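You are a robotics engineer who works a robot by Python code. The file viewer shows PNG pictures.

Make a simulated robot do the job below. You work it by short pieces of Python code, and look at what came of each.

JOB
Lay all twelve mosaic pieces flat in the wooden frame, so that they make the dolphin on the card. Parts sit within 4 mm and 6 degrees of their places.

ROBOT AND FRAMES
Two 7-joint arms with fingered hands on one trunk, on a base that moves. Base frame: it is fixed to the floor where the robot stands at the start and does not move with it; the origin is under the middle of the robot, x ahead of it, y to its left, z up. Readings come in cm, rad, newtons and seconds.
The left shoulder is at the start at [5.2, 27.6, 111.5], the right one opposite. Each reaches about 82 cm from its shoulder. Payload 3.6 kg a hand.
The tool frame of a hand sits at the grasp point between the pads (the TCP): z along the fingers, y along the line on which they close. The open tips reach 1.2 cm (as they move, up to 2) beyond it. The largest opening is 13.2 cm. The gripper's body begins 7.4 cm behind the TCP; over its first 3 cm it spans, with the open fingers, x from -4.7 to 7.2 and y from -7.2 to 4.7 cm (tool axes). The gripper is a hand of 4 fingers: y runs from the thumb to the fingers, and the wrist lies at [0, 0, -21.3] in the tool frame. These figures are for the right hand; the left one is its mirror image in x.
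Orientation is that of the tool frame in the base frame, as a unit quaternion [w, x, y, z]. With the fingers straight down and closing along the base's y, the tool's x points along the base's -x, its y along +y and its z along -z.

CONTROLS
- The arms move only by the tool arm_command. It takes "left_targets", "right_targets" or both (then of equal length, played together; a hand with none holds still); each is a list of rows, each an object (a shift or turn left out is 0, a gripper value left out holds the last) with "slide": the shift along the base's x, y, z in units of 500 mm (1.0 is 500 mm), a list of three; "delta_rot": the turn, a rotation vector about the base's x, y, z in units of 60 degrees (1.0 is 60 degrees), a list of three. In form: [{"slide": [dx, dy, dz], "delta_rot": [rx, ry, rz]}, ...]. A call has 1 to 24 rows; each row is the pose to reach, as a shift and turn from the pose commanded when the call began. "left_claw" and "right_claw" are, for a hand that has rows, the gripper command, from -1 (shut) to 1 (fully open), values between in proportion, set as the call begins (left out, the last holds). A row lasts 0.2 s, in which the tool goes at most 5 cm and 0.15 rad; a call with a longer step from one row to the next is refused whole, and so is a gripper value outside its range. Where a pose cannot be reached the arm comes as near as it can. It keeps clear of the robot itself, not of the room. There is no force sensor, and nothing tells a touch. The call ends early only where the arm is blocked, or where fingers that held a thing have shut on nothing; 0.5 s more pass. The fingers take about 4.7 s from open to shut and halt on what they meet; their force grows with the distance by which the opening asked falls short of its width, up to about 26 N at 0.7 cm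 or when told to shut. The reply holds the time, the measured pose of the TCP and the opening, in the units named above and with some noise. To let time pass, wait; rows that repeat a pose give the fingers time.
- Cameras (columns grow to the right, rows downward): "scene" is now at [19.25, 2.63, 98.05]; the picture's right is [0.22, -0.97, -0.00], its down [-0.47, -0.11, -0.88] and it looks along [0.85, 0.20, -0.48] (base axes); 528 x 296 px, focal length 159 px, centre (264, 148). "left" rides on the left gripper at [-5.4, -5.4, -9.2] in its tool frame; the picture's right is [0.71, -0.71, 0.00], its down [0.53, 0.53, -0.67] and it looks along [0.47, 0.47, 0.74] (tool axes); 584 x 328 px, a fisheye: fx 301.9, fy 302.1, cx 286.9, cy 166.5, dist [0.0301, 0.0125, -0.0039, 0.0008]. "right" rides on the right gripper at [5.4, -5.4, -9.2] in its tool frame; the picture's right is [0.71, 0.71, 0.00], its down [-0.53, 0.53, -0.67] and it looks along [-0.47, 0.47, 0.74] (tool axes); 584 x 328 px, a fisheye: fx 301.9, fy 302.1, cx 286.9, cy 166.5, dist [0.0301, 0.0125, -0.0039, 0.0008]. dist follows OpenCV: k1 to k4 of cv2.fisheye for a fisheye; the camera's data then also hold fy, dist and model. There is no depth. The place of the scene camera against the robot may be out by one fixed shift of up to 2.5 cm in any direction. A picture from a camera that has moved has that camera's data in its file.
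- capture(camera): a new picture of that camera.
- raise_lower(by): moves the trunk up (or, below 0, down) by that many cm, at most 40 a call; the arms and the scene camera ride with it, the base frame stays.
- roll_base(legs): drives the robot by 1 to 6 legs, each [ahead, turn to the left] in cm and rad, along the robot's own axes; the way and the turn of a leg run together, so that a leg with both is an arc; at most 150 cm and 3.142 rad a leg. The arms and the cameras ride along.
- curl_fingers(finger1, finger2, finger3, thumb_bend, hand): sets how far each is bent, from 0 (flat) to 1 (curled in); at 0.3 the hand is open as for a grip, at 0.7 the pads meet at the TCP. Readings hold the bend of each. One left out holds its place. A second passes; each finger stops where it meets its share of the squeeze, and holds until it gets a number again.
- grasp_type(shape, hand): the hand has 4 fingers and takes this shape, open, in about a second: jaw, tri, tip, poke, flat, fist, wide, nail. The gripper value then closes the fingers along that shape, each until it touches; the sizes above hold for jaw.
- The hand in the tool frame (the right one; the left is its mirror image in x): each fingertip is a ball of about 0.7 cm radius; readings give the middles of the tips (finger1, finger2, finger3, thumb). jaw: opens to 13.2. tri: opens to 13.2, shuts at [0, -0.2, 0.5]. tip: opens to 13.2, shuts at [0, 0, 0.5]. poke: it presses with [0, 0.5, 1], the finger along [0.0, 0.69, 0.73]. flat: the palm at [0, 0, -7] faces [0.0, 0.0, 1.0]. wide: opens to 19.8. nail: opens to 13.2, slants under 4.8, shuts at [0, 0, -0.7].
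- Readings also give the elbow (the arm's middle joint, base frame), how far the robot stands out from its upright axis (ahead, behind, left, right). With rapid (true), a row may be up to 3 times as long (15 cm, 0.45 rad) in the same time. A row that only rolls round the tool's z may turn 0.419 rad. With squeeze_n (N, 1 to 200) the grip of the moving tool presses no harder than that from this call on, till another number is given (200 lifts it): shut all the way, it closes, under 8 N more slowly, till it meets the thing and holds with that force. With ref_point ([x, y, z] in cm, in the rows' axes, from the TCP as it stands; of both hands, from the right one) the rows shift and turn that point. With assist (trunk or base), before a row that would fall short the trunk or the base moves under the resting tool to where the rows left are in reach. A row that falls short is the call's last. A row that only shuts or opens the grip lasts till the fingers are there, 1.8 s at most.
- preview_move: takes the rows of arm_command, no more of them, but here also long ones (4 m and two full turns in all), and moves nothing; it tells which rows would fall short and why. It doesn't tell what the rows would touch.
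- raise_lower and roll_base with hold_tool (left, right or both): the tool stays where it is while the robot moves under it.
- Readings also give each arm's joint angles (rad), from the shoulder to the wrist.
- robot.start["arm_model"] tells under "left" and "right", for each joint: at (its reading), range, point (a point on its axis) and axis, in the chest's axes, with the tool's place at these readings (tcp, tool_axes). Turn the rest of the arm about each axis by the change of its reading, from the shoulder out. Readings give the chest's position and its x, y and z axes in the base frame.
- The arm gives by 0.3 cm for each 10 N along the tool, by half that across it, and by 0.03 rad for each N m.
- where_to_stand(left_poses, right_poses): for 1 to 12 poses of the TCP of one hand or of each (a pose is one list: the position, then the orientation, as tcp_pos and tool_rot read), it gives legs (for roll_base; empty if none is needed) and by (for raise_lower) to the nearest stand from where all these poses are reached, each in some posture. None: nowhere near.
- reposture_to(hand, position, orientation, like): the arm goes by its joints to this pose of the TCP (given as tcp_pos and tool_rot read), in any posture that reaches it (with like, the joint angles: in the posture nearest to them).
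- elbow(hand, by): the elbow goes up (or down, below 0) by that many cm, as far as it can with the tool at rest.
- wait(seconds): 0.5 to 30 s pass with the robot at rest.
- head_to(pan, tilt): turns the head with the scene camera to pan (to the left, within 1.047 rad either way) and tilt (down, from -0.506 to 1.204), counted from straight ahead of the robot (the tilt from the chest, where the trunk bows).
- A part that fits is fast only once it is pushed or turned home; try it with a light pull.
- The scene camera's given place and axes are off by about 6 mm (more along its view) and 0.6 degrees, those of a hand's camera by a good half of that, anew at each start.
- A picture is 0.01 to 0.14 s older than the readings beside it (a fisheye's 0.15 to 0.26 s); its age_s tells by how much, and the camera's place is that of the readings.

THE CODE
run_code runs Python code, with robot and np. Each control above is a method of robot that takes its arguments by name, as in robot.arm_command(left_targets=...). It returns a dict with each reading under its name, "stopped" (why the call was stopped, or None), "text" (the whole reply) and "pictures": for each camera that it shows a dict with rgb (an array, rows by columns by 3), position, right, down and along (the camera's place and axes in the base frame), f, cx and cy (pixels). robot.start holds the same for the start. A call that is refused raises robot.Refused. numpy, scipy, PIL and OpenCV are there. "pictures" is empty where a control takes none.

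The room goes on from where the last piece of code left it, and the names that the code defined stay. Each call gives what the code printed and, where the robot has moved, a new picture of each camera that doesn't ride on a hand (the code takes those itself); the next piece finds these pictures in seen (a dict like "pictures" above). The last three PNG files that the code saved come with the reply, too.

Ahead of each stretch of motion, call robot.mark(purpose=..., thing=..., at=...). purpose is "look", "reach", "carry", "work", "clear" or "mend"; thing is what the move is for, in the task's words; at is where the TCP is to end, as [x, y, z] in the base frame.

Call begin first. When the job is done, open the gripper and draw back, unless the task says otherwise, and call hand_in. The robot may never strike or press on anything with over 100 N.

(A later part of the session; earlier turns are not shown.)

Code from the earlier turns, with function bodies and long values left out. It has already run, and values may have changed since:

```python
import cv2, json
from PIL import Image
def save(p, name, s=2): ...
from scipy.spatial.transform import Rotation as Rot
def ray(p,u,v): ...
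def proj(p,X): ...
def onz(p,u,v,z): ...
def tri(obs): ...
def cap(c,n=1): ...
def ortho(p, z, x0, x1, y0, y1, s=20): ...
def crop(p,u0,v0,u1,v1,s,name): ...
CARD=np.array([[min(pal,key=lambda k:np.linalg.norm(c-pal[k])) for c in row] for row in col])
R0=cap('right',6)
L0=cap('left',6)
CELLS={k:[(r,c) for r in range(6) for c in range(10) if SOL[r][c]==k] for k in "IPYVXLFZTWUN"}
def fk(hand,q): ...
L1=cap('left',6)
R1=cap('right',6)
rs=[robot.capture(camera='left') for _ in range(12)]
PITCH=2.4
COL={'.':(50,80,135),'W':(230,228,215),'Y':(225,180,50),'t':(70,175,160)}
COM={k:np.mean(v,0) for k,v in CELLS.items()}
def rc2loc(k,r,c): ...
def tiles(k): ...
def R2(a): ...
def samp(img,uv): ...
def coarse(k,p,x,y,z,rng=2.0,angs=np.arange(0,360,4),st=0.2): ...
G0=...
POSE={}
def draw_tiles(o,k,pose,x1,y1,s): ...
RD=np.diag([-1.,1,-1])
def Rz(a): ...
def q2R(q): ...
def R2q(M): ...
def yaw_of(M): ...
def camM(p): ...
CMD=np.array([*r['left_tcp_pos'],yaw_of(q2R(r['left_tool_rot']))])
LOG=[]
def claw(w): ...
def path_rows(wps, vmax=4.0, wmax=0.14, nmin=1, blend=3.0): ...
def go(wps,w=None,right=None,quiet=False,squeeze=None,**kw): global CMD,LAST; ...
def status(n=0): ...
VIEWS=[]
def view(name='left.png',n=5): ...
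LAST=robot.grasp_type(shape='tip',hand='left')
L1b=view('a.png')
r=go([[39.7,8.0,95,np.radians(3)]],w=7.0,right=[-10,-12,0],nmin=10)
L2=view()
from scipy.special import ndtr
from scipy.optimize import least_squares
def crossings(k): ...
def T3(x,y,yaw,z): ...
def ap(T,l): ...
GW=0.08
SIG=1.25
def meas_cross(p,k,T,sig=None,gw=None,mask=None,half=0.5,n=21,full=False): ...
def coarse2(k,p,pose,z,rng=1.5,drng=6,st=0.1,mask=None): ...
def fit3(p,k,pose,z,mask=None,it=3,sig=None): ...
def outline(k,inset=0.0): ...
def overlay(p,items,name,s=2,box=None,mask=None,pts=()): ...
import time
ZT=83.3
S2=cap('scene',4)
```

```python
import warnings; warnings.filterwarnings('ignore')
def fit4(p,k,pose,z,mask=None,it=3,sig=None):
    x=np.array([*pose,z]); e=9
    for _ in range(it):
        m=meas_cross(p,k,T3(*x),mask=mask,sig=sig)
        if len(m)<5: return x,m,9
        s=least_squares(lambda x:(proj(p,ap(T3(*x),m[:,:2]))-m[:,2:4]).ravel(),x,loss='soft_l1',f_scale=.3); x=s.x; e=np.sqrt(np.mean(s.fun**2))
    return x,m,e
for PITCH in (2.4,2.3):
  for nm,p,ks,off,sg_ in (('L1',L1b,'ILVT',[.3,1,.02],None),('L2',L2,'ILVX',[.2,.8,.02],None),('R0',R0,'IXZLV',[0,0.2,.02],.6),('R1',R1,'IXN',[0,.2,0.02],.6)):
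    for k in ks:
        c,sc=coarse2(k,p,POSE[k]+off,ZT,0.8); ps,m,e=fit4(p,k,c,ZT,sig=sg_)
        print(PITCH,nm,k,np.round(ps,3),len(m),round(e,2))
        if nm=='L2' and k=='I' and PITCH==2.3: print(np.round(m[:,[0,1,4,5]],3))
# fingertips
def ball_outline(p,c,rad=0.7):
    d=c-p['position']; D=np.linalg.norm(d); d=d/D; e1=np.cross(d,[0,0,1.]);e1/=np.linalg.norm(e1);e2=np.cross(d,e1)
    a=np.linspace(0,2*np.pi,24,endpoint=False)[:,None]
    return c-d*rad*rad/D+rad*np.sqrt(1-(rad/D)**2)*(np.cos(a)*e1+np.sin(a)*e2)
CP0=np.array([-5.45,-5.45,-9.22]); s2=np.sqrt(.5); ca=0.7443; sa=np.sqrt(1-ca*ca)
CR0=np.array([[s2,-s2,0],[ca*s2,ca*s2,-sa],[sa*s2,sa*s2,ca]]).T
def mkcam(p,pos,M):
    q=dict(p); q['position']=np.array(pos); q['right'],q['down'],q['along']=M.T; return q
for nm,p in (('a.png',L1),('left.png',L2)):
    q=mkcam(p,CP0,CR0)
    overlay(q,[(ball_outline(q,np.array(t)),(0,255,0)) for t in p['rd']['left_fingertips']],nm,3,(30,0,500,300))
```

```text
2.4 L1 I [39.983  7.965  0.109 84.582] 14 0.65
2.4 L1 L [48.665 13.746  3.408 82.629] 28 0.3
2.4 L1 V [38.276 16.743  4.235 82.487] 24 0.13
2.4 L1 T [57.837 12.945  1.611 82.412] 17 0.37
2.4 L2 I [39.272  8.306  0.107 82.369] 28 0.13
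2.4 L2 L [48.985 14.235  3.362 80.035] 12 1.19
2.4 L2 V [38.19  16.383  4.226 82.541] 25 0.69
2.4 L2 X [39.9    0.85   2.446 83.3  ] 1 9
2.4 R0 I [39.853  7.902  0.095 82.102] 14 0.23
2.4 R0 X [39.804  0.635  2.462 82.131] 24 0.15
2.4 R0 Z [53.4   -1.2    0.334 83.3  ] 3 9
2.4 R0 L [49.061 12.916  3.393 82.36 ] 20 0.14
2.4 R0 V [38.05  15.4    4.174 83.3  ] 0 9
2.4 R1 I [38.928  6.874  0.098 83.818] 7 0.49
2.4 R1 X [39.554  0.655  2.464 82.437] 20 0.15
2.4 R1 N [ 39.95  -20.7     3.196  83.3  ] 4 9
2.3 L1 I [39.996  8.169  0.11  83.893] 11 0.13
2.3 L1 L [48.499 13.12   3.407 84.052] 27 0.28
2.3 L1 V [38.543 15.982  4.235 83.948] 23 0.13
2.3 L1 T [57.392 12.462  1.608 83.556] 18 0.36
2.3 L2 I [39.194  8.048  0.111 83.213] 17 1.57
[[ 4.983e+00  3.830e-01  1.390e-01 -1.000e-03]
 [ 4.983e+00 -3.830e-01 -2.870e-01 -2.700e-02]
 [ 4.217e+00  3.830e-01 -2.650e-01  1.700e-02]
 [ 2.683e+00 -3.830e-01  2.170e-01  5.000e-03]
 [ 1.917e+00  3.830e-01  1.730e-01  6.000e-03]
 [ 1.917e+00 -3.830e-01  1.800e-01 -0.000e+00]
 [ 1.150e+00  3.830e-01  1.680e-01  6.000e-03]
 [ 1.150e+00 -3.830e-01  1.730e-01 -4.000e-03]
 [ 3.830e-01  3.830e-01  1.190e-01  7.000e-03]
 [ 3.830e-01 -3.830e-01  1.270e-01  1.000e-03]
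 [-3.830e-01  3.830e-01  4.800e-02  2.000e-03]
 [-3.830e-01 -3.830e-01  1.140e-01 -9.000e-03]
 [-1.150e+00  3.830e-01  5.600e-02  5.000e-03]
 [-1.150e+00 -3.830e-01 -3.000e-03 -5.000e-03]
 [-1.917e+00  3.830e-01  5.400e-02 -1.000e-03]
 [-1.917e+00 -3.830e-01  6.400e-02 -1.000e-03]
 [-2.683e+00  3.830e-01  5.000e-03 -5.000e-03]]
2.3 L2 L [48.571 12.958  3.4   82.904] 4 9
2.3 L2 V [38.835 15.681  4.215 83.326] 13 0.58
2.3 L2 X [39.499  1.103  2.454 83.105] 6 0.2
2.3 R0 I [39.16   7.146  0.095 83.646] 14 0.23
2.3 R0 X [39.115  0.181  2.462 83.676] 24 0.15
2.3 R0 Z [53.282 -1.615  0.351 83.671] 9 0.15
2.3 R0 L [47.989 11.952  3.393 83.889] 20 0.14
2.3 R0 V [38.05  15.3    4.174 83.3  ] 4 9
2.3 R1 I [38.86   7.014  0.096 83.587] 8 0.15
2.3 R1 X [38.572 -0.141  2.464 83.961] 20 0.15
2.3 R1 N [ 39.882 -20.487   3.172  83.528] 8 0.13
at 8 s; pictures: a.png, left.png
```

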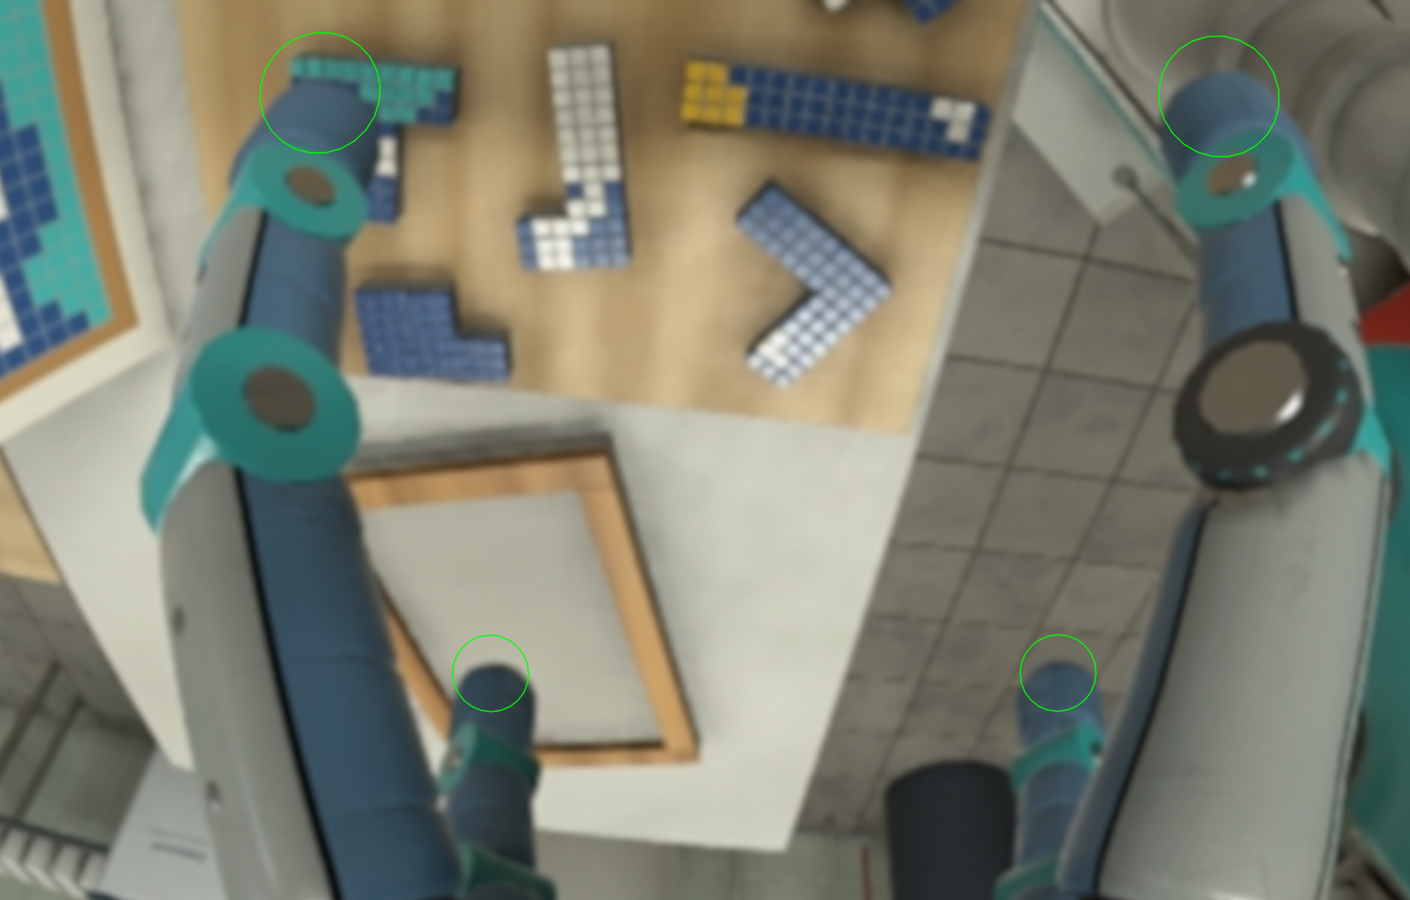

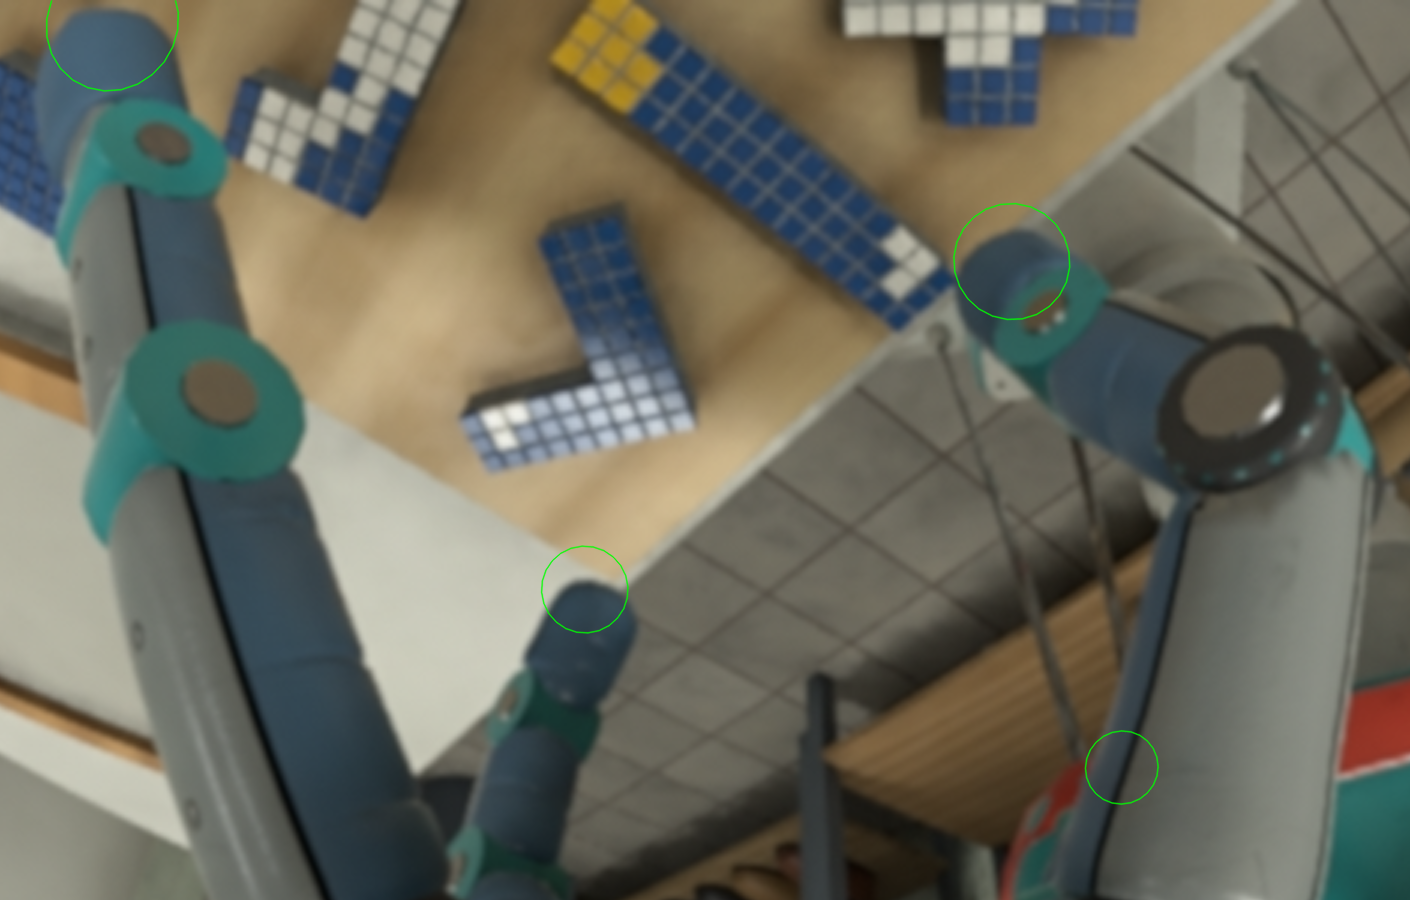

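```python
PITCH=2.4
def tip_edges(p,cp,cr,c,a0=-150,a1=-30):
    q=mkcam(p,cp,cr); u=proj(q,np.array(c)); rad=np.linalg.norm(proj(q,ball_outline(q,np.array(c)))-u,axis=1).mean()
    out=[];img=p['rgb'].astype(np.float32)
    for a in np.radians(np.linspace(a0,a1,17)):
        d=np.array([np.cos(a),np.sin(a)]); t=np.arange(rad-6,rad+6,.25)
        I=samp(img,u+t[:,None]*d); g=np.linalg.norm(I[6:]-I[:-6],axis=1); i=g.argmax()
        if 0<i<len(g)-1 and g[i]>8:
            w=np.maximum(g-g[i]*.6,0); out.append(u+d*(w*t[3:-3]).sum()/w.sum())
    return np.array(out)
def tipres(p,cp,cr,c,E,rad=.7):
    d=ray(mkcam(p,cp,cr),E[:,0],E[:,1]); v=np.array(c)-cp
    return np.linalg.norm(np.cross(d,v),axis=1)-rad
MX=np.diag([-1.,1,1]); CR0r=MX@CR0@np.diag([-1.,1,1])
for nm,lst,cp0,cr0,sh in (('right',[(R1,t) for t in robot.start['right_fingertips']],MX@CP0,CR0r,0),('left',[(L1,t) for t in L1['rd']['left_fingertips']]+[(L2,L2['rd']['left_fingertips'][i]) for i in (0,1,3)]+[(L1b,L1b['rd']['left_fingertips'][0])],CP0,CR0,-.5)):
    cp=cp0+sh*cr0[:,1]
    for it in range(2):
        TE=[(p,t,tip_edges(p,cp,cr0,t,-175,-5)) for p,t in lst]
        s=least_squares(lambda x:np.concatenate([tipres(p,x[:3],cr0@Rot.from_rotvec(x[3:6]).as_matrix(),t,E,x[6])/.05 for p,t,E in TE]+[x[3:6]/.006]),[*cp,0,0,0,.7],loss='soft_l1'); cp=s.x[:3]
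    print(nm,np.round(s.x,4),np.sqrt(np.mean(s.fun**2))*.05)
CP=s.x[:3].copy(); CR=CR0@Rot.from_rotvec(s.x[3:6]).as_matrix()
for nm,p in (('a.png',L1),('left.png',L2)):
    q=mkcam(p,CP,CR)
    overlay(q,[(ball_outline(q,np.array(t)),(0,255,0)) for t in p['rd']['left_fingertips']],nm,3,(30,0,500,300),pts=np.concatenate([E for pp,t,E in TE if pp is p]))
def toolpose_ests(p):
    rd=p['rd']; o={}
    o['cmd']=(p['cmd'][:3],Rz(p['cmd'][3])@RD)
    o['tcp']=(np.array(rd['left_tcp_pos']),q2R(rd['left_tool_rot']))
    M=Rot.from_matrix(camM(p)@CR0.T).as_matrix(); o['cam']=(p['position']-M@CP0,M)
    t,M,_=fk('left',rd['left_joint angles']); A=np.array(rd['chest axes']).T; o['fk']=(A@t+rd['chest position'],Rot.from_matrix(A@M).as_matrix())
    return o
for p in VIEWS:
    o=toolpose_ests(p)
    for k in o: print(k,np.round(o[k][0]-o['cmd'][0],2),np.round(np.degrees(Rot.from_matrix(o[k][1]@o['cmd'][1].T).as_rotvec()),2))
```

```text
right [ 5.2411e+00 -5.3847e+00 -8.9638e+00 -7.0000e-03  8.1000e-03  7.0000e-03
  7.6720e-01] 0.08413915671536835
left [-5.7381e+00 -5.7698e+00 -8.9123e+00  3.3000e-03 -4.0000e-03  6.3000e-03
  7.5630e-01] 0.04598771587087464
cmd [0. 0. 0.] [0. 0. 0.]
tcp [0. 0. 0.] [ 0.11 -0.03 -0.  ]
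cam [-0.06 -0.15  0.02] [ 0.06  0.09 -0.02]
fk [-0.08 -0.04  0.05] [-0.02  0.   -0.09]
cmd [0. 0. 0.] [0. 0. 0.]
tcp [ 0.   -0.04  0.  ] [ 0.03  0.11 -0.11]
cam [-0.06 -0.19  0.02] [ 0.06  0.09 -0.09]
fk [-0.08 -0.08  0.04] [-0.02  0.   -0.15]
cmd [0. 0. 0.] [0. 0. 0.]
tcp [ 0.16 -0.18 -0.07] [-0.12  0.11 -0.14]
cam [ 0.03 -0.23 -0.09] [-0.08  0.18 -0.06]
fk [-0.08 -0.15  0.03] [-0.14  0.2  -0.16]
at 8 s; pictures: a.png, left.png
```

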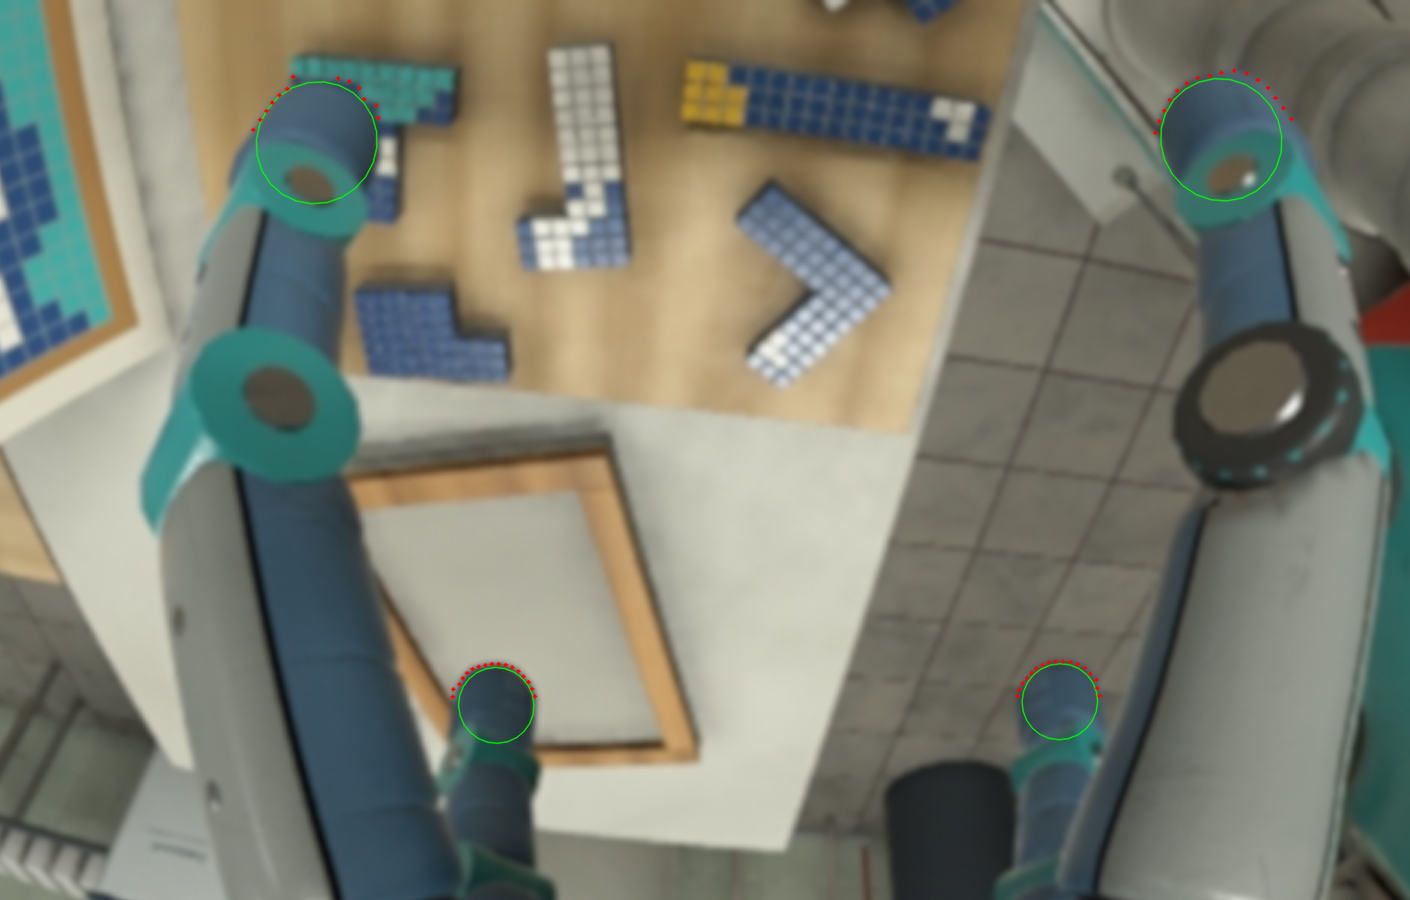

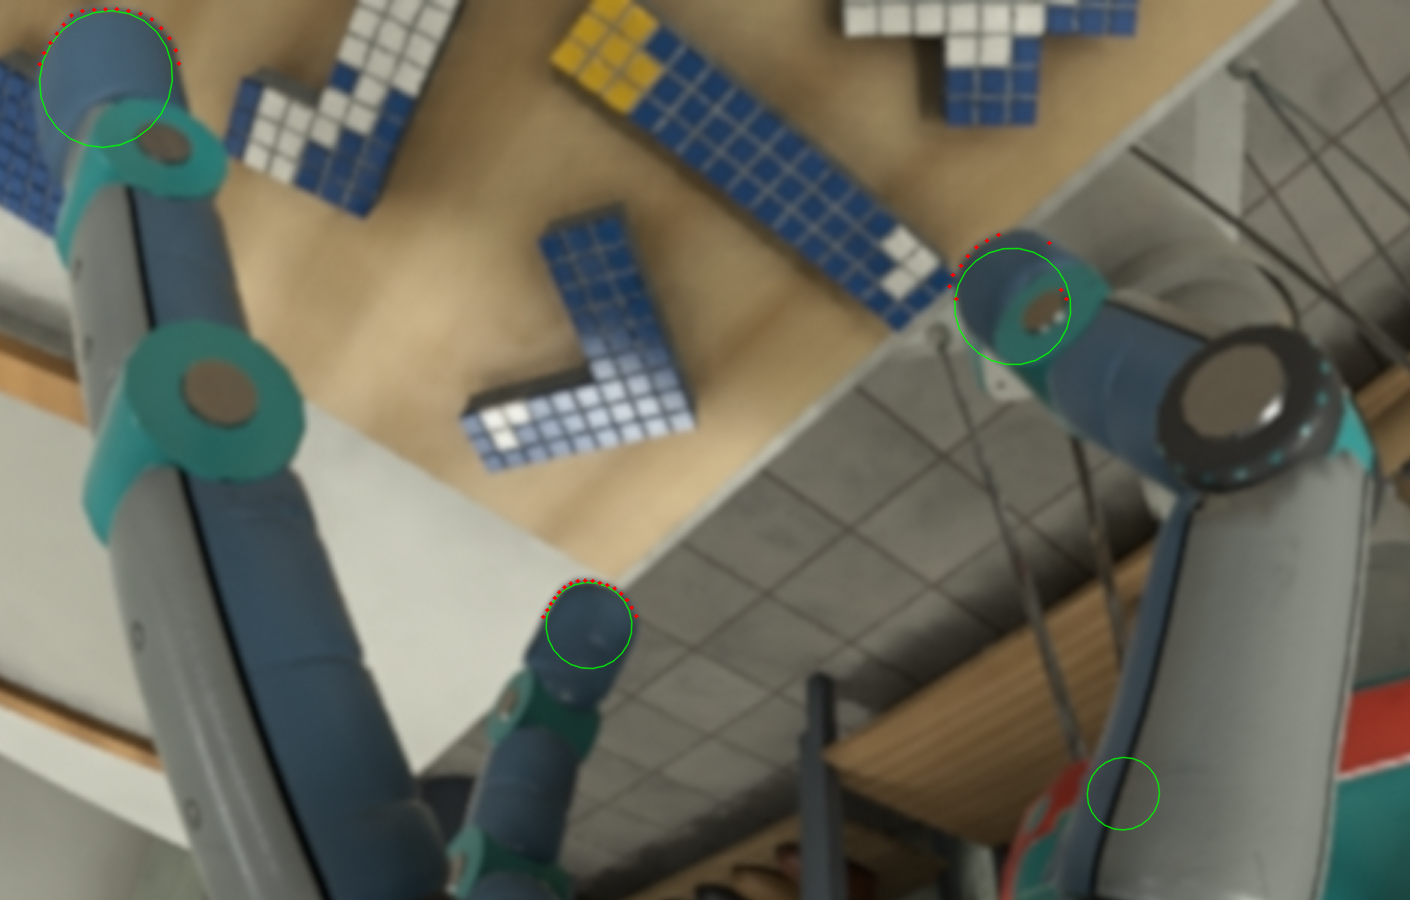

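```python
def toolpose(p):
    o=toolpose_ests(p); ks=('tcp','cam','fk')
    return np.mean([o[k][0] for k in ks],0), Rot.from_matrix([o[k][1] for k in ks]).mean().as_matrix()
def wcam(p,dx=None,cp=None,cr=None):
    if 'tp' not in p: p['tp']=toolpose(p)
    t,M=p['tp']; dx=p.get('dx',np.zeros(6)) if dx is None else dx
    M=Rot.from_rotvec(dx[3:]).as_matrix()@M; t=t+dx[:3]
    return mkcam(p,t+M@(CP if cp is None else cp),M@(CR if cr is None else cr))
def handmask(p,grow=0.1):
    q=mkcam(p,CP,CR); m=np.zeros(p['rgb'].shape[:2],np.uint8)
    for i,t in enumerate(p['rd']['left_fingertips']):
        t=np.array(t); rr=np.hypot(*t[:2]); e=np.array([[-1,0,0],[0,1,0],[1,0,0],[0,-1,0]][i],float); ez=np.array([0,0,1.])
        kn=np.interp(rr,[1.8,4.15,7.3,9.4],[5.0,5.9,6.15,7.0]); kz=np.interp(rr,[1.8,4.15,7.3,9.4],[-2.9,-3.35,-3.5,-4.1])
        K=e*kn+ez*kz; B=e*3.7-ez*7; D=K*.38+t*.62+e*.25
        for a,b,r0,r1 in ((B,K,1.0,1.1),(K,D,.95,.9),(D,t,.9,.78)):
            for s_ in np.linspace(0,1,9):
                cv2.fillPoly(m,[np.int32(proj(q,ball_outline(q,a+(b-a)*s_,r0+(r1-r0)*s_+grow+(.08 if i==3 else 0))))],255)
    return m
def observe(p,ks,rng=0.6,drng=3,z=None,verbose=True):
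    q=wcam(p); mk=handmask(p); p['mask']=mk; p['obs']=p.get('obs',{}); out={}
    for k in ks:
        c,sc=coarse2(k,q,POSE[k],ZT,rng,drng,mask=mk) if rng>0 else (POSE[k],0)
        ps,m,e=fit3(q,k,c,ZT,mask=mk)
        if verbose: print(k,'coarse',np.round(c,2),round(sc,2),'fine',np.round(ps,3),len(m),round(e,2))
        if len(m)>=6 and e<.6: p['obs'][k]=m; out[k]=ps
        else: p['obs'].pop(k,None)
    return out
CPT=CP.copy(); CRT=CR.copy()
def BA(views):
    global CP,CR,ZT
    ks=sorted({k for p in views for k in p.get('obs',{})}); n=len(views)
    x0=np.concatenate([CP,Rot.from_matrix(CR0.T@CR).as_rotvec(),[ZT,.756]]+[p.get('dx',np.zeros(6)) for p in views]+[POSE[k] for k in ks])
    def f(x):
        cp=x[:3];cr=CR0@Rot.from_rotvec(x[3:6]).as_matrix(); res=[x[3:6]/.006]
        res+=[tipres(p,cp,cr,t,E,x[7])/.25 for p,t,E in TE]
        for i,p in enumerate(views):
            dx=x[8+6*i:14+6*i]; res+=[dx[:3]/.06,dx[3:]/.0012]; q=wcam(p,dx,cp,cr)
            for k,m in p.get('obs',{}).items():
                j=8+6*n+3*ks.index(k); res.append((proj(q,ap(T3(*x[j:j+3],x[6]),m[:,:2]))-m[:,2:4]).ravel()/.3)
        return np.concatenate(res)
    s=least_squares(f,x0,loss='soft_l1',x_scale='jac'); x=s.x
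    CP=x[:3].copy();CR=CR0@Rot.from_rotvec(x[3:6]).as_matrix();ZT=x[6]
    for i,p in enumerate(views): p['dx']=x[8+6*i:14+6*i].copy()
    for k in ks: j=8+6*n+3*ks.index(k); POSE[k]=x[j:j+3].copy()
    print('BA',np.round(x[:8],4),'rms',np.sqrt(np.mean(s.fun**2)),'dx',[np.round(p['dx'][:3],2) for p in views[-3:]])
ZT=82.15
POSE['I']=np.array([39.7,8.0,.108]);POSE['L']=np.array([48.9,13.3,3.405]);POSE['V']=np.array([38.5,16.3,4.235]);POSE['T']=np.array([58.,12.5,1.61]);POSE['X']=np.array([39.7,.6,2.46]);POSE['P']=np.array([54.9,22.6,.157])
for p,ks in ((L1b,'ILVTP'),(L2,'ILVX')):
    p['obs']={}; POSE.update(observe(p,ks))
BA([L1b,L2])
for p,ks in ((L1b,'ILVTP'),(L2,'ILVX')): observe(p,ks,0)
BA([L1b,L2]); print(POSE)
```

```text
I coarse [39.9   8.1   0.11] 0.73 fine [39.975  8.132  0.102] 13 0.14
L coarse [48.9  13.3   3.39] 0.64 fine [48.89  13.286  3.401] 28 0.3
V coarse [38.5  16.2   4.22] 0.29 fine [38.517 16.297  4.227] 24 0.14
T coarse [58.   12.3   1.59] 0.74 fine [58.008 12.327  1.604] 17 0.37
P coarse [55.1  22.4   0.17] 0.79 fine [55.1   22.4    0.174] 0 9
I coarse [40.08  8.03  0.1 ] 0.84 fine [40.15   8.042  0.105] 13 0.42
L coarse [49.09 12.79  3.42] 0.68 fine [49.085 12.743  3.401] 5 1.52
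V coarse [38.62 16.1   4.21] 0.46 fine [38.633 16.138  4.218] 25 0.3
X coarse [39.7   0.8   2.48] 0.68 fine [39.653  0.745  2.445] 6 0.21
BA [-5.60160e+00 -5.70500e+00 -9.00240e+00  1.31000e-02 -6.80000e-03
  3.60000e-03  8.20322e+01  7.30700e-01] rms 0.7966475725660552 dx [array([ 0.03,  0.02, -0.01]), array([-0.03, -0.02,  0.01])]
I coarse [40.14  8.02  0.1 ] 0 fine [40.127  8.01   0.105] 13 0.14
L coarse [49.06 13.19  3.4 ] 0 fine [49.067 13.193  3.402] 28 0.28
V coarse [38.66 16.15  4.22] 0 fine [38.672 16.152  4.229] 24 0.18
T coarse [58.23 12.27  1.61] 0 fine [58.229 12.267  1.606] 17 0.36
P coarse [54.9  22.6   0.16] 0 fine [54.9   22.6    0.157] 0 9
I coarse [40.14  8.02  0.1 ] 0 fine [40.062  8.01   0.099] 14 0.54
L coarse [49.06 13.19  3.4 ] 0 fine [49.052 13.197  3.398] 16 0.25
V coarse [38.66 16.15  4.22] 0 fine [38.658 16.144  4.218] 25 0.27
X coarse [39.64  0.69  2.44] 0 fine [39.639  0.687  2.442] 6 0.2
BA [-5.71750e+00 -5.71690e+00 -8.94160e+00  6.60000e-03 -2.30000e-03
  4.90000e-03  8.20604e+01  7.44800e-01] rms 0.8586525974635018 dx [array([ 0.03, -0.02, -0.02]), array([-0.03,  0.02,  0.02])]
{'U': array([61.5       , 20.5       ,  4.85201532]), 'P': array([54.9  , 22.6  ,  0.157]), 'T': array([58.07593849, 12.28701309,  1.6061113 ]), 'L': array([48.94606716, 13.23194549,  3.40099159]), 'V': array([38.55276458, 16.20203417,  4.22326288]), 'I': array([40.00672719,  8.0560878 ,  0.10255858]), 'X': array([39.60494023,  0.74343967,  2.44737303]), 'Z': array([53.4       , -2.        ,  0.34906585]), 'Y': array([62.25      , -2.45      ,  0.10471976]), 'W': array([ 59.75     , -13.6      ,   4.4331363]), 'F': array([ 48.6      , -14.7      ,   0.4712389]), 'N': array([ 40.05      , -20.8       ,   3.17649924])}
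at 8 s; pictures: none, as the robot has not moved
```

```python
def meas_cross(p,k,T,sig=None,gw=None,mask=None,half=0.5,n=21,rng=.24,phase=False):
    sig=sig or SIG; gw=gw or GW
    img=p['rgb'].astype(np.float32); C=crossings(k); g=np.linspace(-half,half,n); A,B=np.meshgrid(g,g,indexing='ij'); A=A.ravel();B=B.ravel()
    out=[]
    for c in C:
        uv=proj(p,ap(T,c+np.stack([A,B],-1)))
        ok=(uv[:,0]>1)&(uv[:,1]>1)&(uv[:,0]<img.shape[1]-2)&(uv[:,1]<img.shape[0]-2)
        if mask is not None: ok&=samp(mask,uv)[:,0]<1
        if ok.mean()<0.85: continue
        I=samp(img,uv)[ok].astype(float); a=A[ok];b=B[ok]
        u0=proj(p,ap(T,c)); J=np.stack([proj(p,ap(T,c+[.01,0]))-u0,proj(p,ap(T,c+[0,.01]))-u0],1)/.01
        sa,sb=sig*np.linalg.norm(np.linalg.inv(J),axis=1)
        def res(d):
            a1=ndtr((a-d[0]-gw/2)/sa);a0=ndtr(-(a-d[0]+gw/2)/sa);b1=ndtr((b-d[1]-gw/2)/sb);b0=ndtr(-(b-d[1]+gw/2)/sb)
            M=np.stack([a0*b0,a0*b1,a1*b0,a1*b1,1-(a0+a1)*(b0+b1)],1)
            co=np.linalg.solve(M.T@M+1e-6*np.eye(5),M.T@I)
            return (M@co-I).ravel()
        d=np.zeros(2)
        for ax in (0,1,0):
            cand=np.arange(-rng,rng+.01,.06); es=[]
            for x in cand: dd=d.copy();dd[ax]=x; es.append((res(dd)**2).sum())
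            d[ax]=cand[np.argmin(es)]
        for it in range(5):
            r0=res(d); Jd=np.stack([(res(d+[1e-3,0])-r0),(res(d+[0,1e-3])-r0)],1)/1e-3
            Hh=Jd.T@Jd+1e-3*np.eye(2); d=d-np.clip(np.linalg.solve(Hh,Jd.T@r0),-.05,.05)
        rms=np.sqrt((r0**2).mean()); sd=np.sqrt(np.diag(np.linalg.inv(Hh))*len(r0)/30)*max(rms,1.5)
        if np.abs(d).max()<rng+.06 and sd.max()<0.035: out.append((*c,*proj(p,ap(T,c+d)),*d,rms,sd.max()))
    return np.array(out).reshape(-1,8)
def inside(k,l,inset=0.0):
    poly=outline(k,inset).astype(np.float32)
    return np.array([cv2.pointPolygonTest(poly,(float(a),float(b)),False)>0 for a,b in l])
RING={}
def ring(k):
    if k not in RING:
        V=outline(k,-0.08); RING[k]=np.concatenate([np.linspace(V[i],V[(i+1)%len(V)],int(np.linalg.norm(V[i]-V[(i+1)%len(V)])/.4),endpoint=False) for i in range(len(V))])
    return RING[k]
def coarse2(k,p,pose,z,rng=1.5,drng=6,st=0.1,mask=None,usering=True):
    pts,cs=tiles(k); sub=np.array([[.2,.2],[-.2,.2],[.2,-.2],[-.2,-.2]])
    pts=(pts[:,None]+sub).reshape(-1,2); ci=np.repeat(['.WYt'.index(c) for c in cs],4); sign=np.ones(len(ci)); n0=len(ci)
    if usering:
        rg=ring(k); cr_=ci[np.linalg.norm(rg[:,None]-pts,axis=2).argmin(1)]
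        pts=np.concatenate([pts,rg]); ci=np.concatenate([ci,cr_]); sign=np.concatenate([sign,-np.ones(len(rg))])
    f=p['rgb'].astype(np.float32); Rr,Gg,Bb=f[...,0],f[...,1],f[...,2]; s=f.sum(-1)/3+1
    sg=lambda x:1/(1+np.exp(-np.clip(x,-30,30)))
    L_=np.stack([sg(((Bb-Rr)/s-.1)/.04)*sg(((Bb-Gg)/s-.03)/.02), sg((.25-np.abs(Rr-Bb)/s)/.04)*sg((s-115)/15), sg(((Rr-Bb)/s-1.0)/.08), sg(((Gg-Rr)/s-.25)/.08)*sg(((Gg-Bb)/s+.03)/.03)],-1).astype(np.float32)-.5
    L_[:2]=L_[-2:]=0; L_[:,:2]=L_[:,-2:]=0
    if mask is not None: L_[mask>0]=0
    g=np.arange(-rng,rng+1e-6,st); G=np.stack(np.meshgrid(g,g),-1).reshape(-1,2)+pose[:2]; best=(-9,)
    for a in pose[2]+np.radians(np.arange(-drng,drng+.1,1)):
        w=G[:,None]+pts@R2(a).T
        c=samp(L_,proj(p,np.concatenate([w,np.full(w.shape[:-1]+(1,),z)],-1)))
        v=c[:,np.arange(len(ci)),ci]*sign; e=np.minimum(v,0).sum(1)/n0*2+.2*v.mean(1); i=e.argmax()
        if e[i]>best[0]: best=(e[i],*G[i],a)
    return np.array(best[1:]),best[0]
for p,ks in ((L1b,'ILVTP'),(L2,'ILVX')):
    p['obs']={}; POSE.update(observe(p,ks))
BA([L1b,L2]); print({k:np.round(v,3) for k,v in POSE.items()})
for sg_ in (.9,1.1,1.3,1.5):
    print(sg_,[np.round(meas_cross(wcam(L2),'I',T3(*POSE['I'],ZT),sig=sg_,gw=g_)[:,6].mean(),3) for g_ in (.04,.08,.12)])
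overlay(wcam(L2),[(ap(T3(*POSE[k],ZT),outline(k)),(0,255,0)) for k in 'ILVXP'],'left.png',2,mask=L2['mask'],pts=np.concatenate([m[:,2:4] for m in L2['obs'].values()]))
```

```text
I coarse [39.61  7.96  0.1 ] -0.0 fine [39.616  8.008  0.101] 27 0.17
L coarse [48.95 13.13  3.42] 0.05 fine [48.942 13.228  3.401] 28 0.25
V coarse [38.65 16.    4.24] -0.15 fine [38.653 16.002  4.241] 3 9
T coarse [58.08 12.19  1.61] 0.07 fine [58.074 12.289  1.605] 18 0.34
P coarse [55.3  22.4   0.17] 0.08 fine [55.3   22.4    0.174] 0 9
I coarse [39.62  8.01  0.1 ] 0.07 fine [39.632  8.025  0.102] 28 0.12
L coarse [48.94 13.23  3.4 ] 0.06 fine [48.947 13.227  3.405] 19 0.27
V coarse [38.65 16.    4.24] 0.01 fine [38.554 16.201  4.221] 27 0.37
X coarse [39.7   0.84  2.48] 0.04 fine [39.604  0.745  2.447] 6 0.14
BA [-5.64020e+00 -5.73390e+00 -8.97220e+00  1.00000e-02 -6.30000e-03
  3.20000e-03  8.20695e+01  7.39700e-01] rms 0.7221658285046586 dx [array([ 0.02,  0.01, -0.03]), array([-0.02, -0.01,  0.03])]
{'U': array([61.5  , 20.5  ,  4.852]), 'P': array([54.9  , 22.6  ,  0.157]), 'T': array([58.177, 12.282,  1.604]), 'L': array([49.03 , 13.212,  3.402]), 'V': array([38.641, 16.171,  4.22 ]), 'I': array([39.702,  7.996,  0.102]), 'X': array([39.662,  0.716,  2.444]), 'Z': array([53.4  , -2.   ,  0.349]), 'Y': array([62.25 , -2.45 ,  0.105]), 'W': array([ 59.75 , -13.6  ,   4.433]), 'F': array([ 48.6  , -14.7  ,   0.471]), 'N': array([ 40.05 , -20.8  ,   3.176])}
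0.9 [np.float64(3.95), np.float64(3.528), np.float64(3.224)]
1.1 [np.float64(2.901), np.float64(2.666), np.float64(2.514)]
1.3 [np.float64(2.452), np.float64(2.321), np.float64(2.316)]
1.5 [np.float64(2.48), np.float64(2.517), np.float64(2.579)]
at 8 s; pictures: left.png
```

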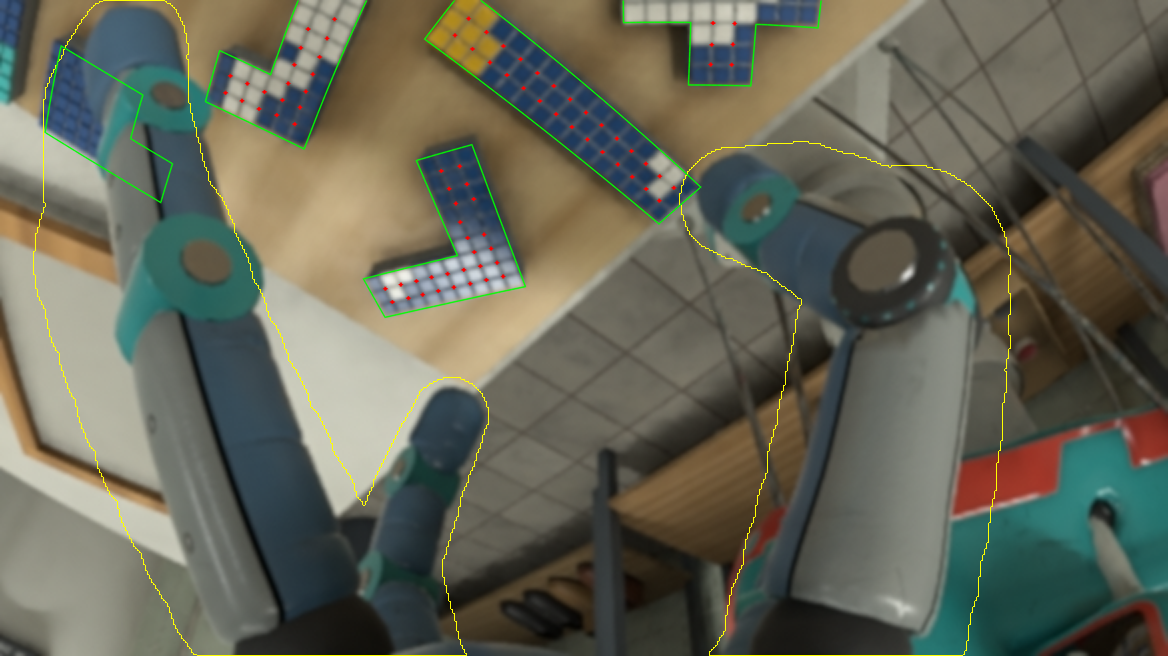

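```python
SIG=1.35;GW=0.1
CMD=CMD+[0.02,-0.15,-0.02,np.radians(-.1)]
for p in VIEWS: p['cmd']=p['cmd']+[0.02,-0.15,-0.02,np.radians(-.1)]
robot.mark(purpose='reach',thing='straight mosaic piece with the sun',at=[39.7,8.0,82.3])
go([[*POSE['I'][:2],85.0,POSE['I'][2]]],w=3.8,nmin=7)
L3=view(); observe(L3,'IV',0.3,1); BA([L1b,L2,L3]); print(POSE['I'])
q=wcam(L3)
overlay(q,[(ap(T3(*POSE[k],ZT-d),outline(k)),c) for k in 'IV' for d,c in ((0,(0,255,0)),)],'a.png',4,(140,0,460,260))
S3=cap('scene',4); crop(S3,220,100,400,240,7,'b.png')
```

```text
t 10.5 rows 7 cmd [39.7  8.  85. ] 5.8 err [-0.15  0.04  0.29] -0.1 tilt [ 0.12 -0.11] w 3.67 tips [0.0, 2.56, 0.51] [0.02, -2.62, 0.52] q [1.171, 1.257, -1.21, 2.466, -1.709, 1.461, 0.525] elb [48.76, 35.28, 110.24]
I coarse [39.6  8.1  0.1] 0.07 fine [39.596  8.133  0.104] 24 0.74
V coarse [38.64 16.27  4.22] 0.05 fine [38.557 16.407  4.232] 9 0.53
BA [-5.62700e+00 -5.72250e+00 -8.97970e+00  1.05000e-02 -6.30000e-03
  3.70000e-03  8.21269e+01  7.32300e-01] rms 0.7760527825506648 dx [array([0.02, 0.03, 0.01]), array([-0.01,  0.  ,  0.08]), array([-0.01, -0.03, -0.13])]
[39.69813832  8.01121384  0.10195261]
at 11 s; pictures: scene, left.png, a.png, b.png
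```

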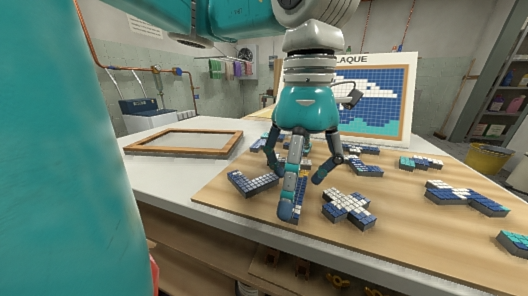

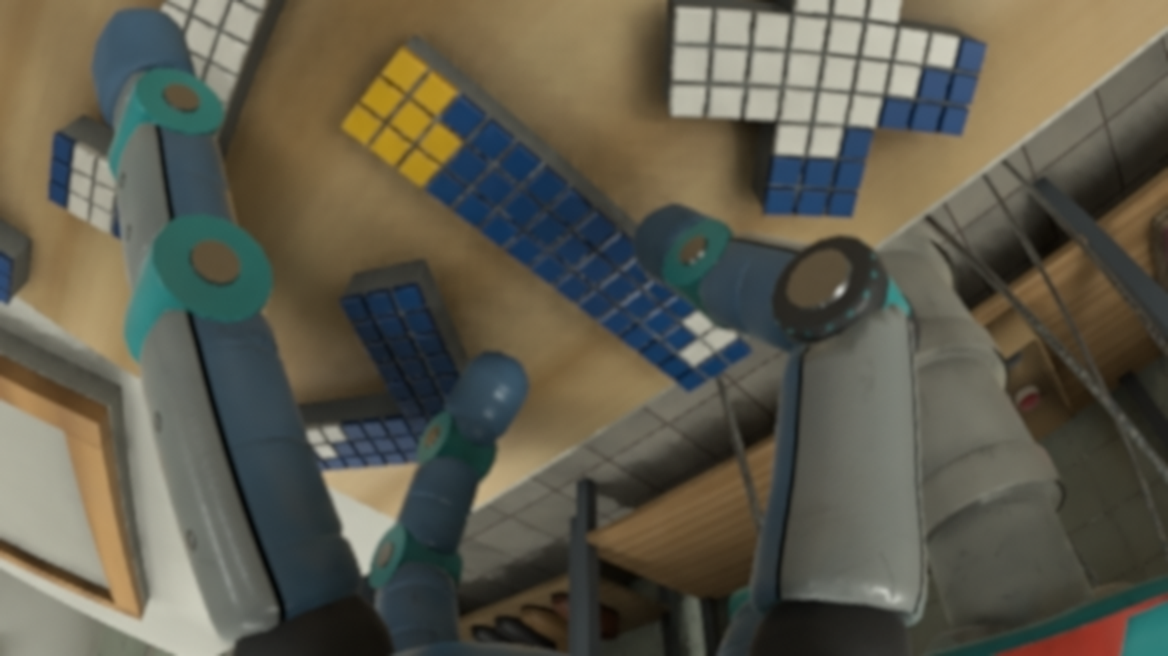

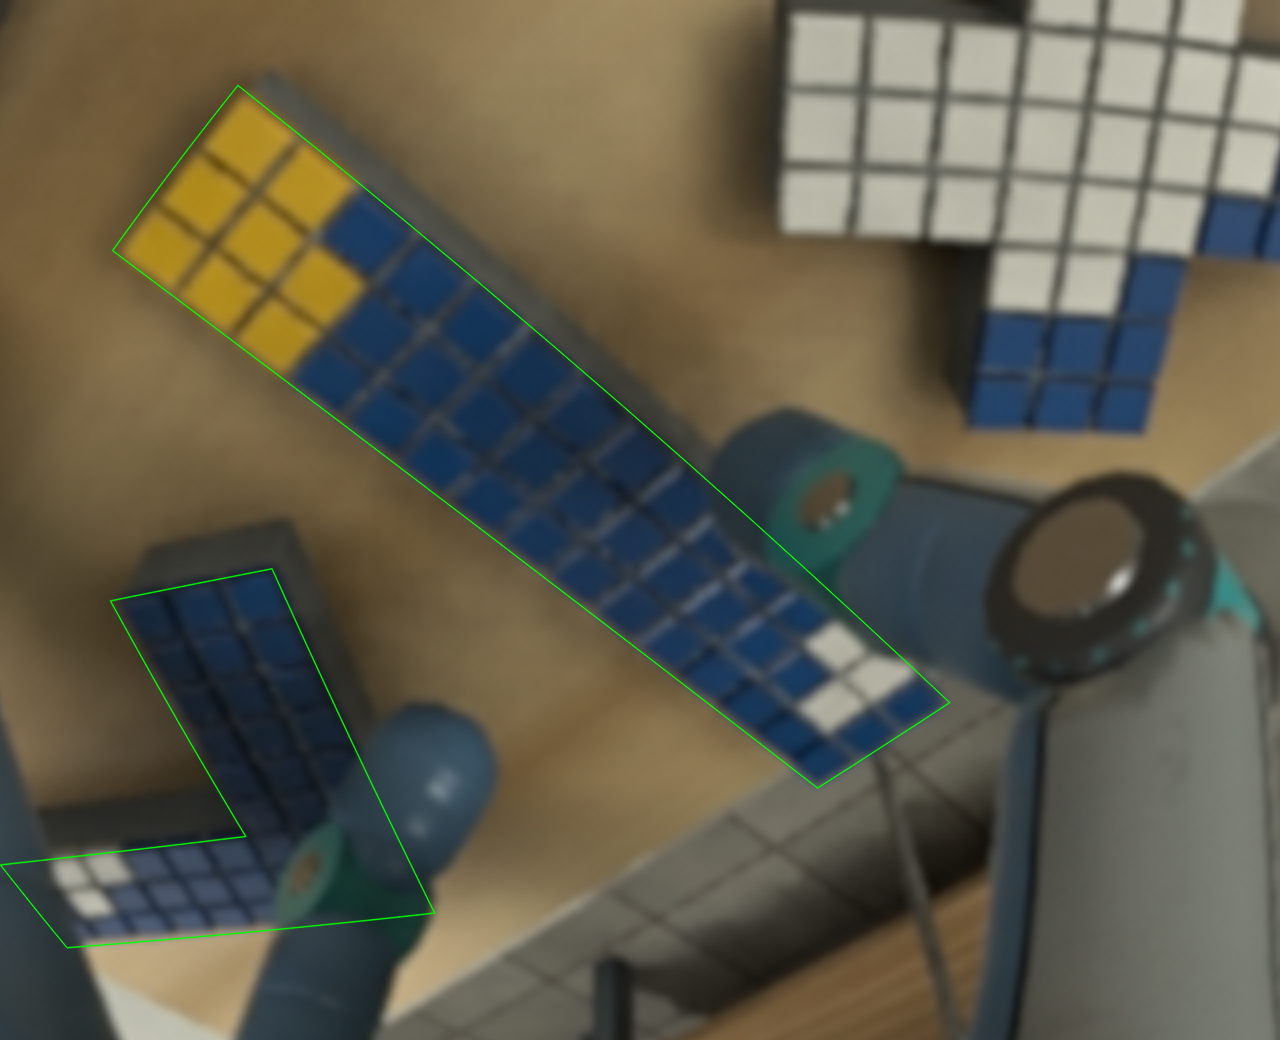

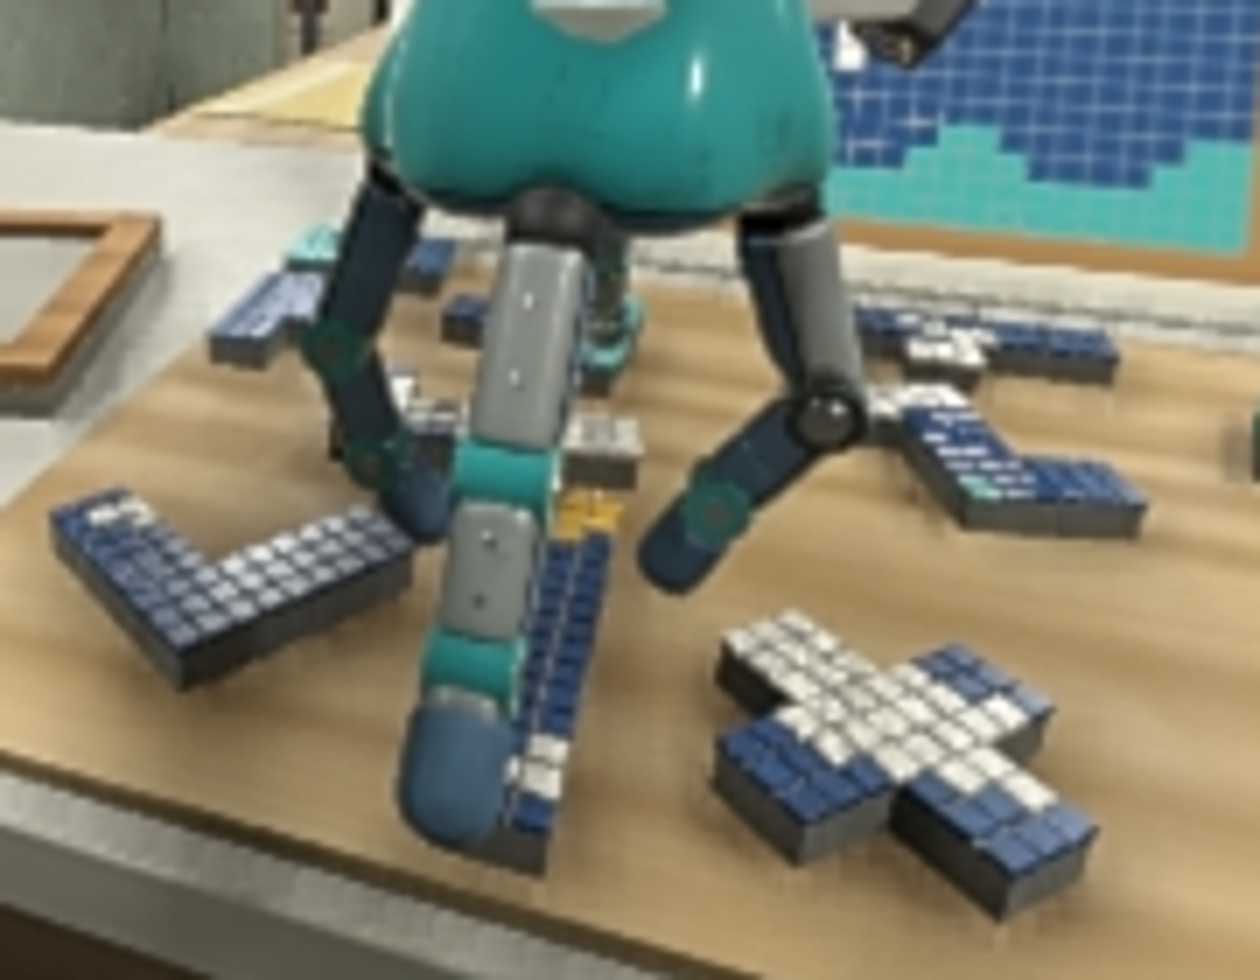

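```python
TH=0.1; KAP=0.5
def meas_cross(p,k,T,sig=None,gw=None,mask=None,half=0.45,n=25,rng=.24,th=None,kap=None):
    sig=sig or SIG; gw=gw or GW; th=TH if th is None else th; kap=kap or KAP
    img=p['rgb'].astype(np.float32); C=crossings(k); g=np.linspace(-half,half,n); A,B=np.meshgrid(g,g,indexing='ij'); A=A.ravel();B=B.ravel()
    out=[]
    for c in C:
        uv=proj(p,ap(T,c+np.stack([A,B],-1)))
        ok=(uv[:,0]>1)&(uv[:,1]>1)&(uv[:,0]<img.shape[1]-2)&(uv[:,1]<img.shape[0]-2)
        if mask is not None: ok&=samp(mask,uv)[:,0]<1
        if ok.mean()<0.85: continue
        I=samp(img,uv)[ok].astype(float); a=A[ok];b=B[ok]
        u0=proj(p,ap(T,c)); J=np.stack([proj(p,ap(T,c+[.01,0]))-u0,proj(p,ap(T,c+[0,.01]))-u0],1)/.01
        sa,sb=sig*np.linalg.norm(np.linalg.inv(J),axis=1)
        v=T[:3,:3].T@(ap(T,c)-p['position']); sl=v[:2]/abs(v[2])
        def prof(x,s,t):
            w=min(abs(t)*th,gw); x1=ndtr((x-gw/2)/s);x0=ndtr(-(x+gw/2)/s)
            if t>0: wl=ndtr((x-gw/2+w)/s)-x1; return x0,x1+kap*wl,x0+x1+wl
            wl=ndtr(-(x+gw/2-w)/s)-x0; return x0+kap*wl,x1,x0+x1+wl
        def res(d):
            a0,a1,at=prof(a-d[0],sa,sl[0]); b0,b1,bt=prof(b-d[1],sb,sl[1])
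            M=np.stack([a0*b0,a0*b1,a1*b0,a1*b1,1-at*bt],1)
            co=np.linalg.solve(M.T@M+np.diag([1e-6]*4+[.02]),M.T@I+np.array([0,0,0,0,.02*80])[:,None])
            return (M@co-I).ravel()
        d=np.zeros(2)
        for ax in (0,1,0):
            cand=np.arange(-rng,rng+.01,.04); es=[]
            for x in cand: dd=d.copy();dd[ax]=x; es.append((res(dd)**2).sum())
            d[ax]=cand[np.argmin(es)]
        for it in range(5):
            r0=res(d); Jd=np.stack([(res(d+[1e-3,0])-r0),(res(d+[0,1e-3])-r0)],1)/1e-3
            Hh=Jd.T@Jd+1e-3*np.eye(2); d=d-np.clip(np.linalg.solve(Hh,Jd.T@r0),-.03,.03)
        rms=np.sqrt((r0**2).mean()); sd=np.sqrt(np.diag(np.linalg.inv(Hh))*len(r0)/30)*max(rms,1.5)
        if np.abs(d).max()<rng+.06 and sd.max()<0.04: out.append((*c,*proj(p,ap(T,c+d)),*d,rms,sd.max()))
    return np.array(out).reshape(-1,8)
q=wcam(L3)
from scipy.optimize import minimize
def cost(x):
    ms=[meas_cross(q,k,T3(*POSE[k],ZT),sig=x[0],gw=x[1],th=x[2],kap=x[3],mask=L3['mask'],rng=.08) for k in 'IX']
    return np.mean([m[:,6].mean() for m in ms])
for th in (0,.05,.1,.15,.2):
    print(th,[round(cost([1.3,g_,th,.5]),3) for g_ in (.06,.08,.1,.12,.14)])
def lortho(q,T,a0,a1,b0,b1,s=60):
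    xs=a1-(np.arange(int((a1-a0)*s))+.5)/s; ys=b1-(np.arange(int((b1-b0)*s))+.5)/s
    uv=proj(q,ap(T,np.stack(np.meshgrid(xs,ys,indexing='ij'),-1))).astype(np.float32)
    return cv2.remap(q['rgb'],uv[...,0],uv[...,1],cv2.INTER_CUBIC)
import matplotlib; matplotlib.use('Agg'); import matplotlib.pyplot as plt
def edgeprof(q,T,a,b,r=(-.6,1.8)):
    d=(b-a)/np.linalg.norm(b-a); nn=np.array([-d[1],d[0]]); t=np.arange(*r,.01)
    base=np.linspace(a,b,30); I=samp(q['rgb'].astype(np.float32),proj(q,ap(T,base[:,None]+t[:,None]*nn))).mean(0)
    v=T[:3,:3].T@(q['position']-ap(T,(a+b)/2)); return t,I,v[:2]@nn/v[2]
fig,ax=plt.subplots(3,3,figsize=(15,10)); ax=ax.ravel(); i=0
for k in 'IXV':
    V=outline(k); T=T3(*POSE[k],ZT)
    for j in range(len(V)):
        a,b=V[j],V[(j+1)%len(V)]
        uv=proj(q,ap(T,(a+b)/2)); print(k,j,np.round(uv*2),np.round(edgeprof(q,T,a,b)[2],2))
```

```text
0 [np.float64(5.54), np.float64(5.313), np.float64(5.281), np.float64(5.472), np.float64(5.862)]
0.05 [np.float64(5.957), np.float64(5.44), np.float64(5.211), np.float64(5.281), np.float64(5.627)]
0.1 [np.float64(6.943), np.float64(5.75), np.float64(5.28), np.float64(5.208), np.float64(5.49)]
0.15 [np.float64(8.234), np.float64(6.608), np.float64(5.644), np.float64(5.301), np.float64(5.456)]
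0.2 [np.float64(9.035), np.float64(7.41), np.float64(6.362), np.float64(5.701), np.float64(5.674)]
Traceback (most recent call last):
  File "code14", line 47, in <module>
    import matplotlib; matplotlib.use('Agg'); import matplotlib.pyplot as plt
    ^^^^^^^^^^^^^^^^^
ModuleNotFoundError: No module named 'matplotlib'
at 11 s; pictures: none, as the robot has not moved
```

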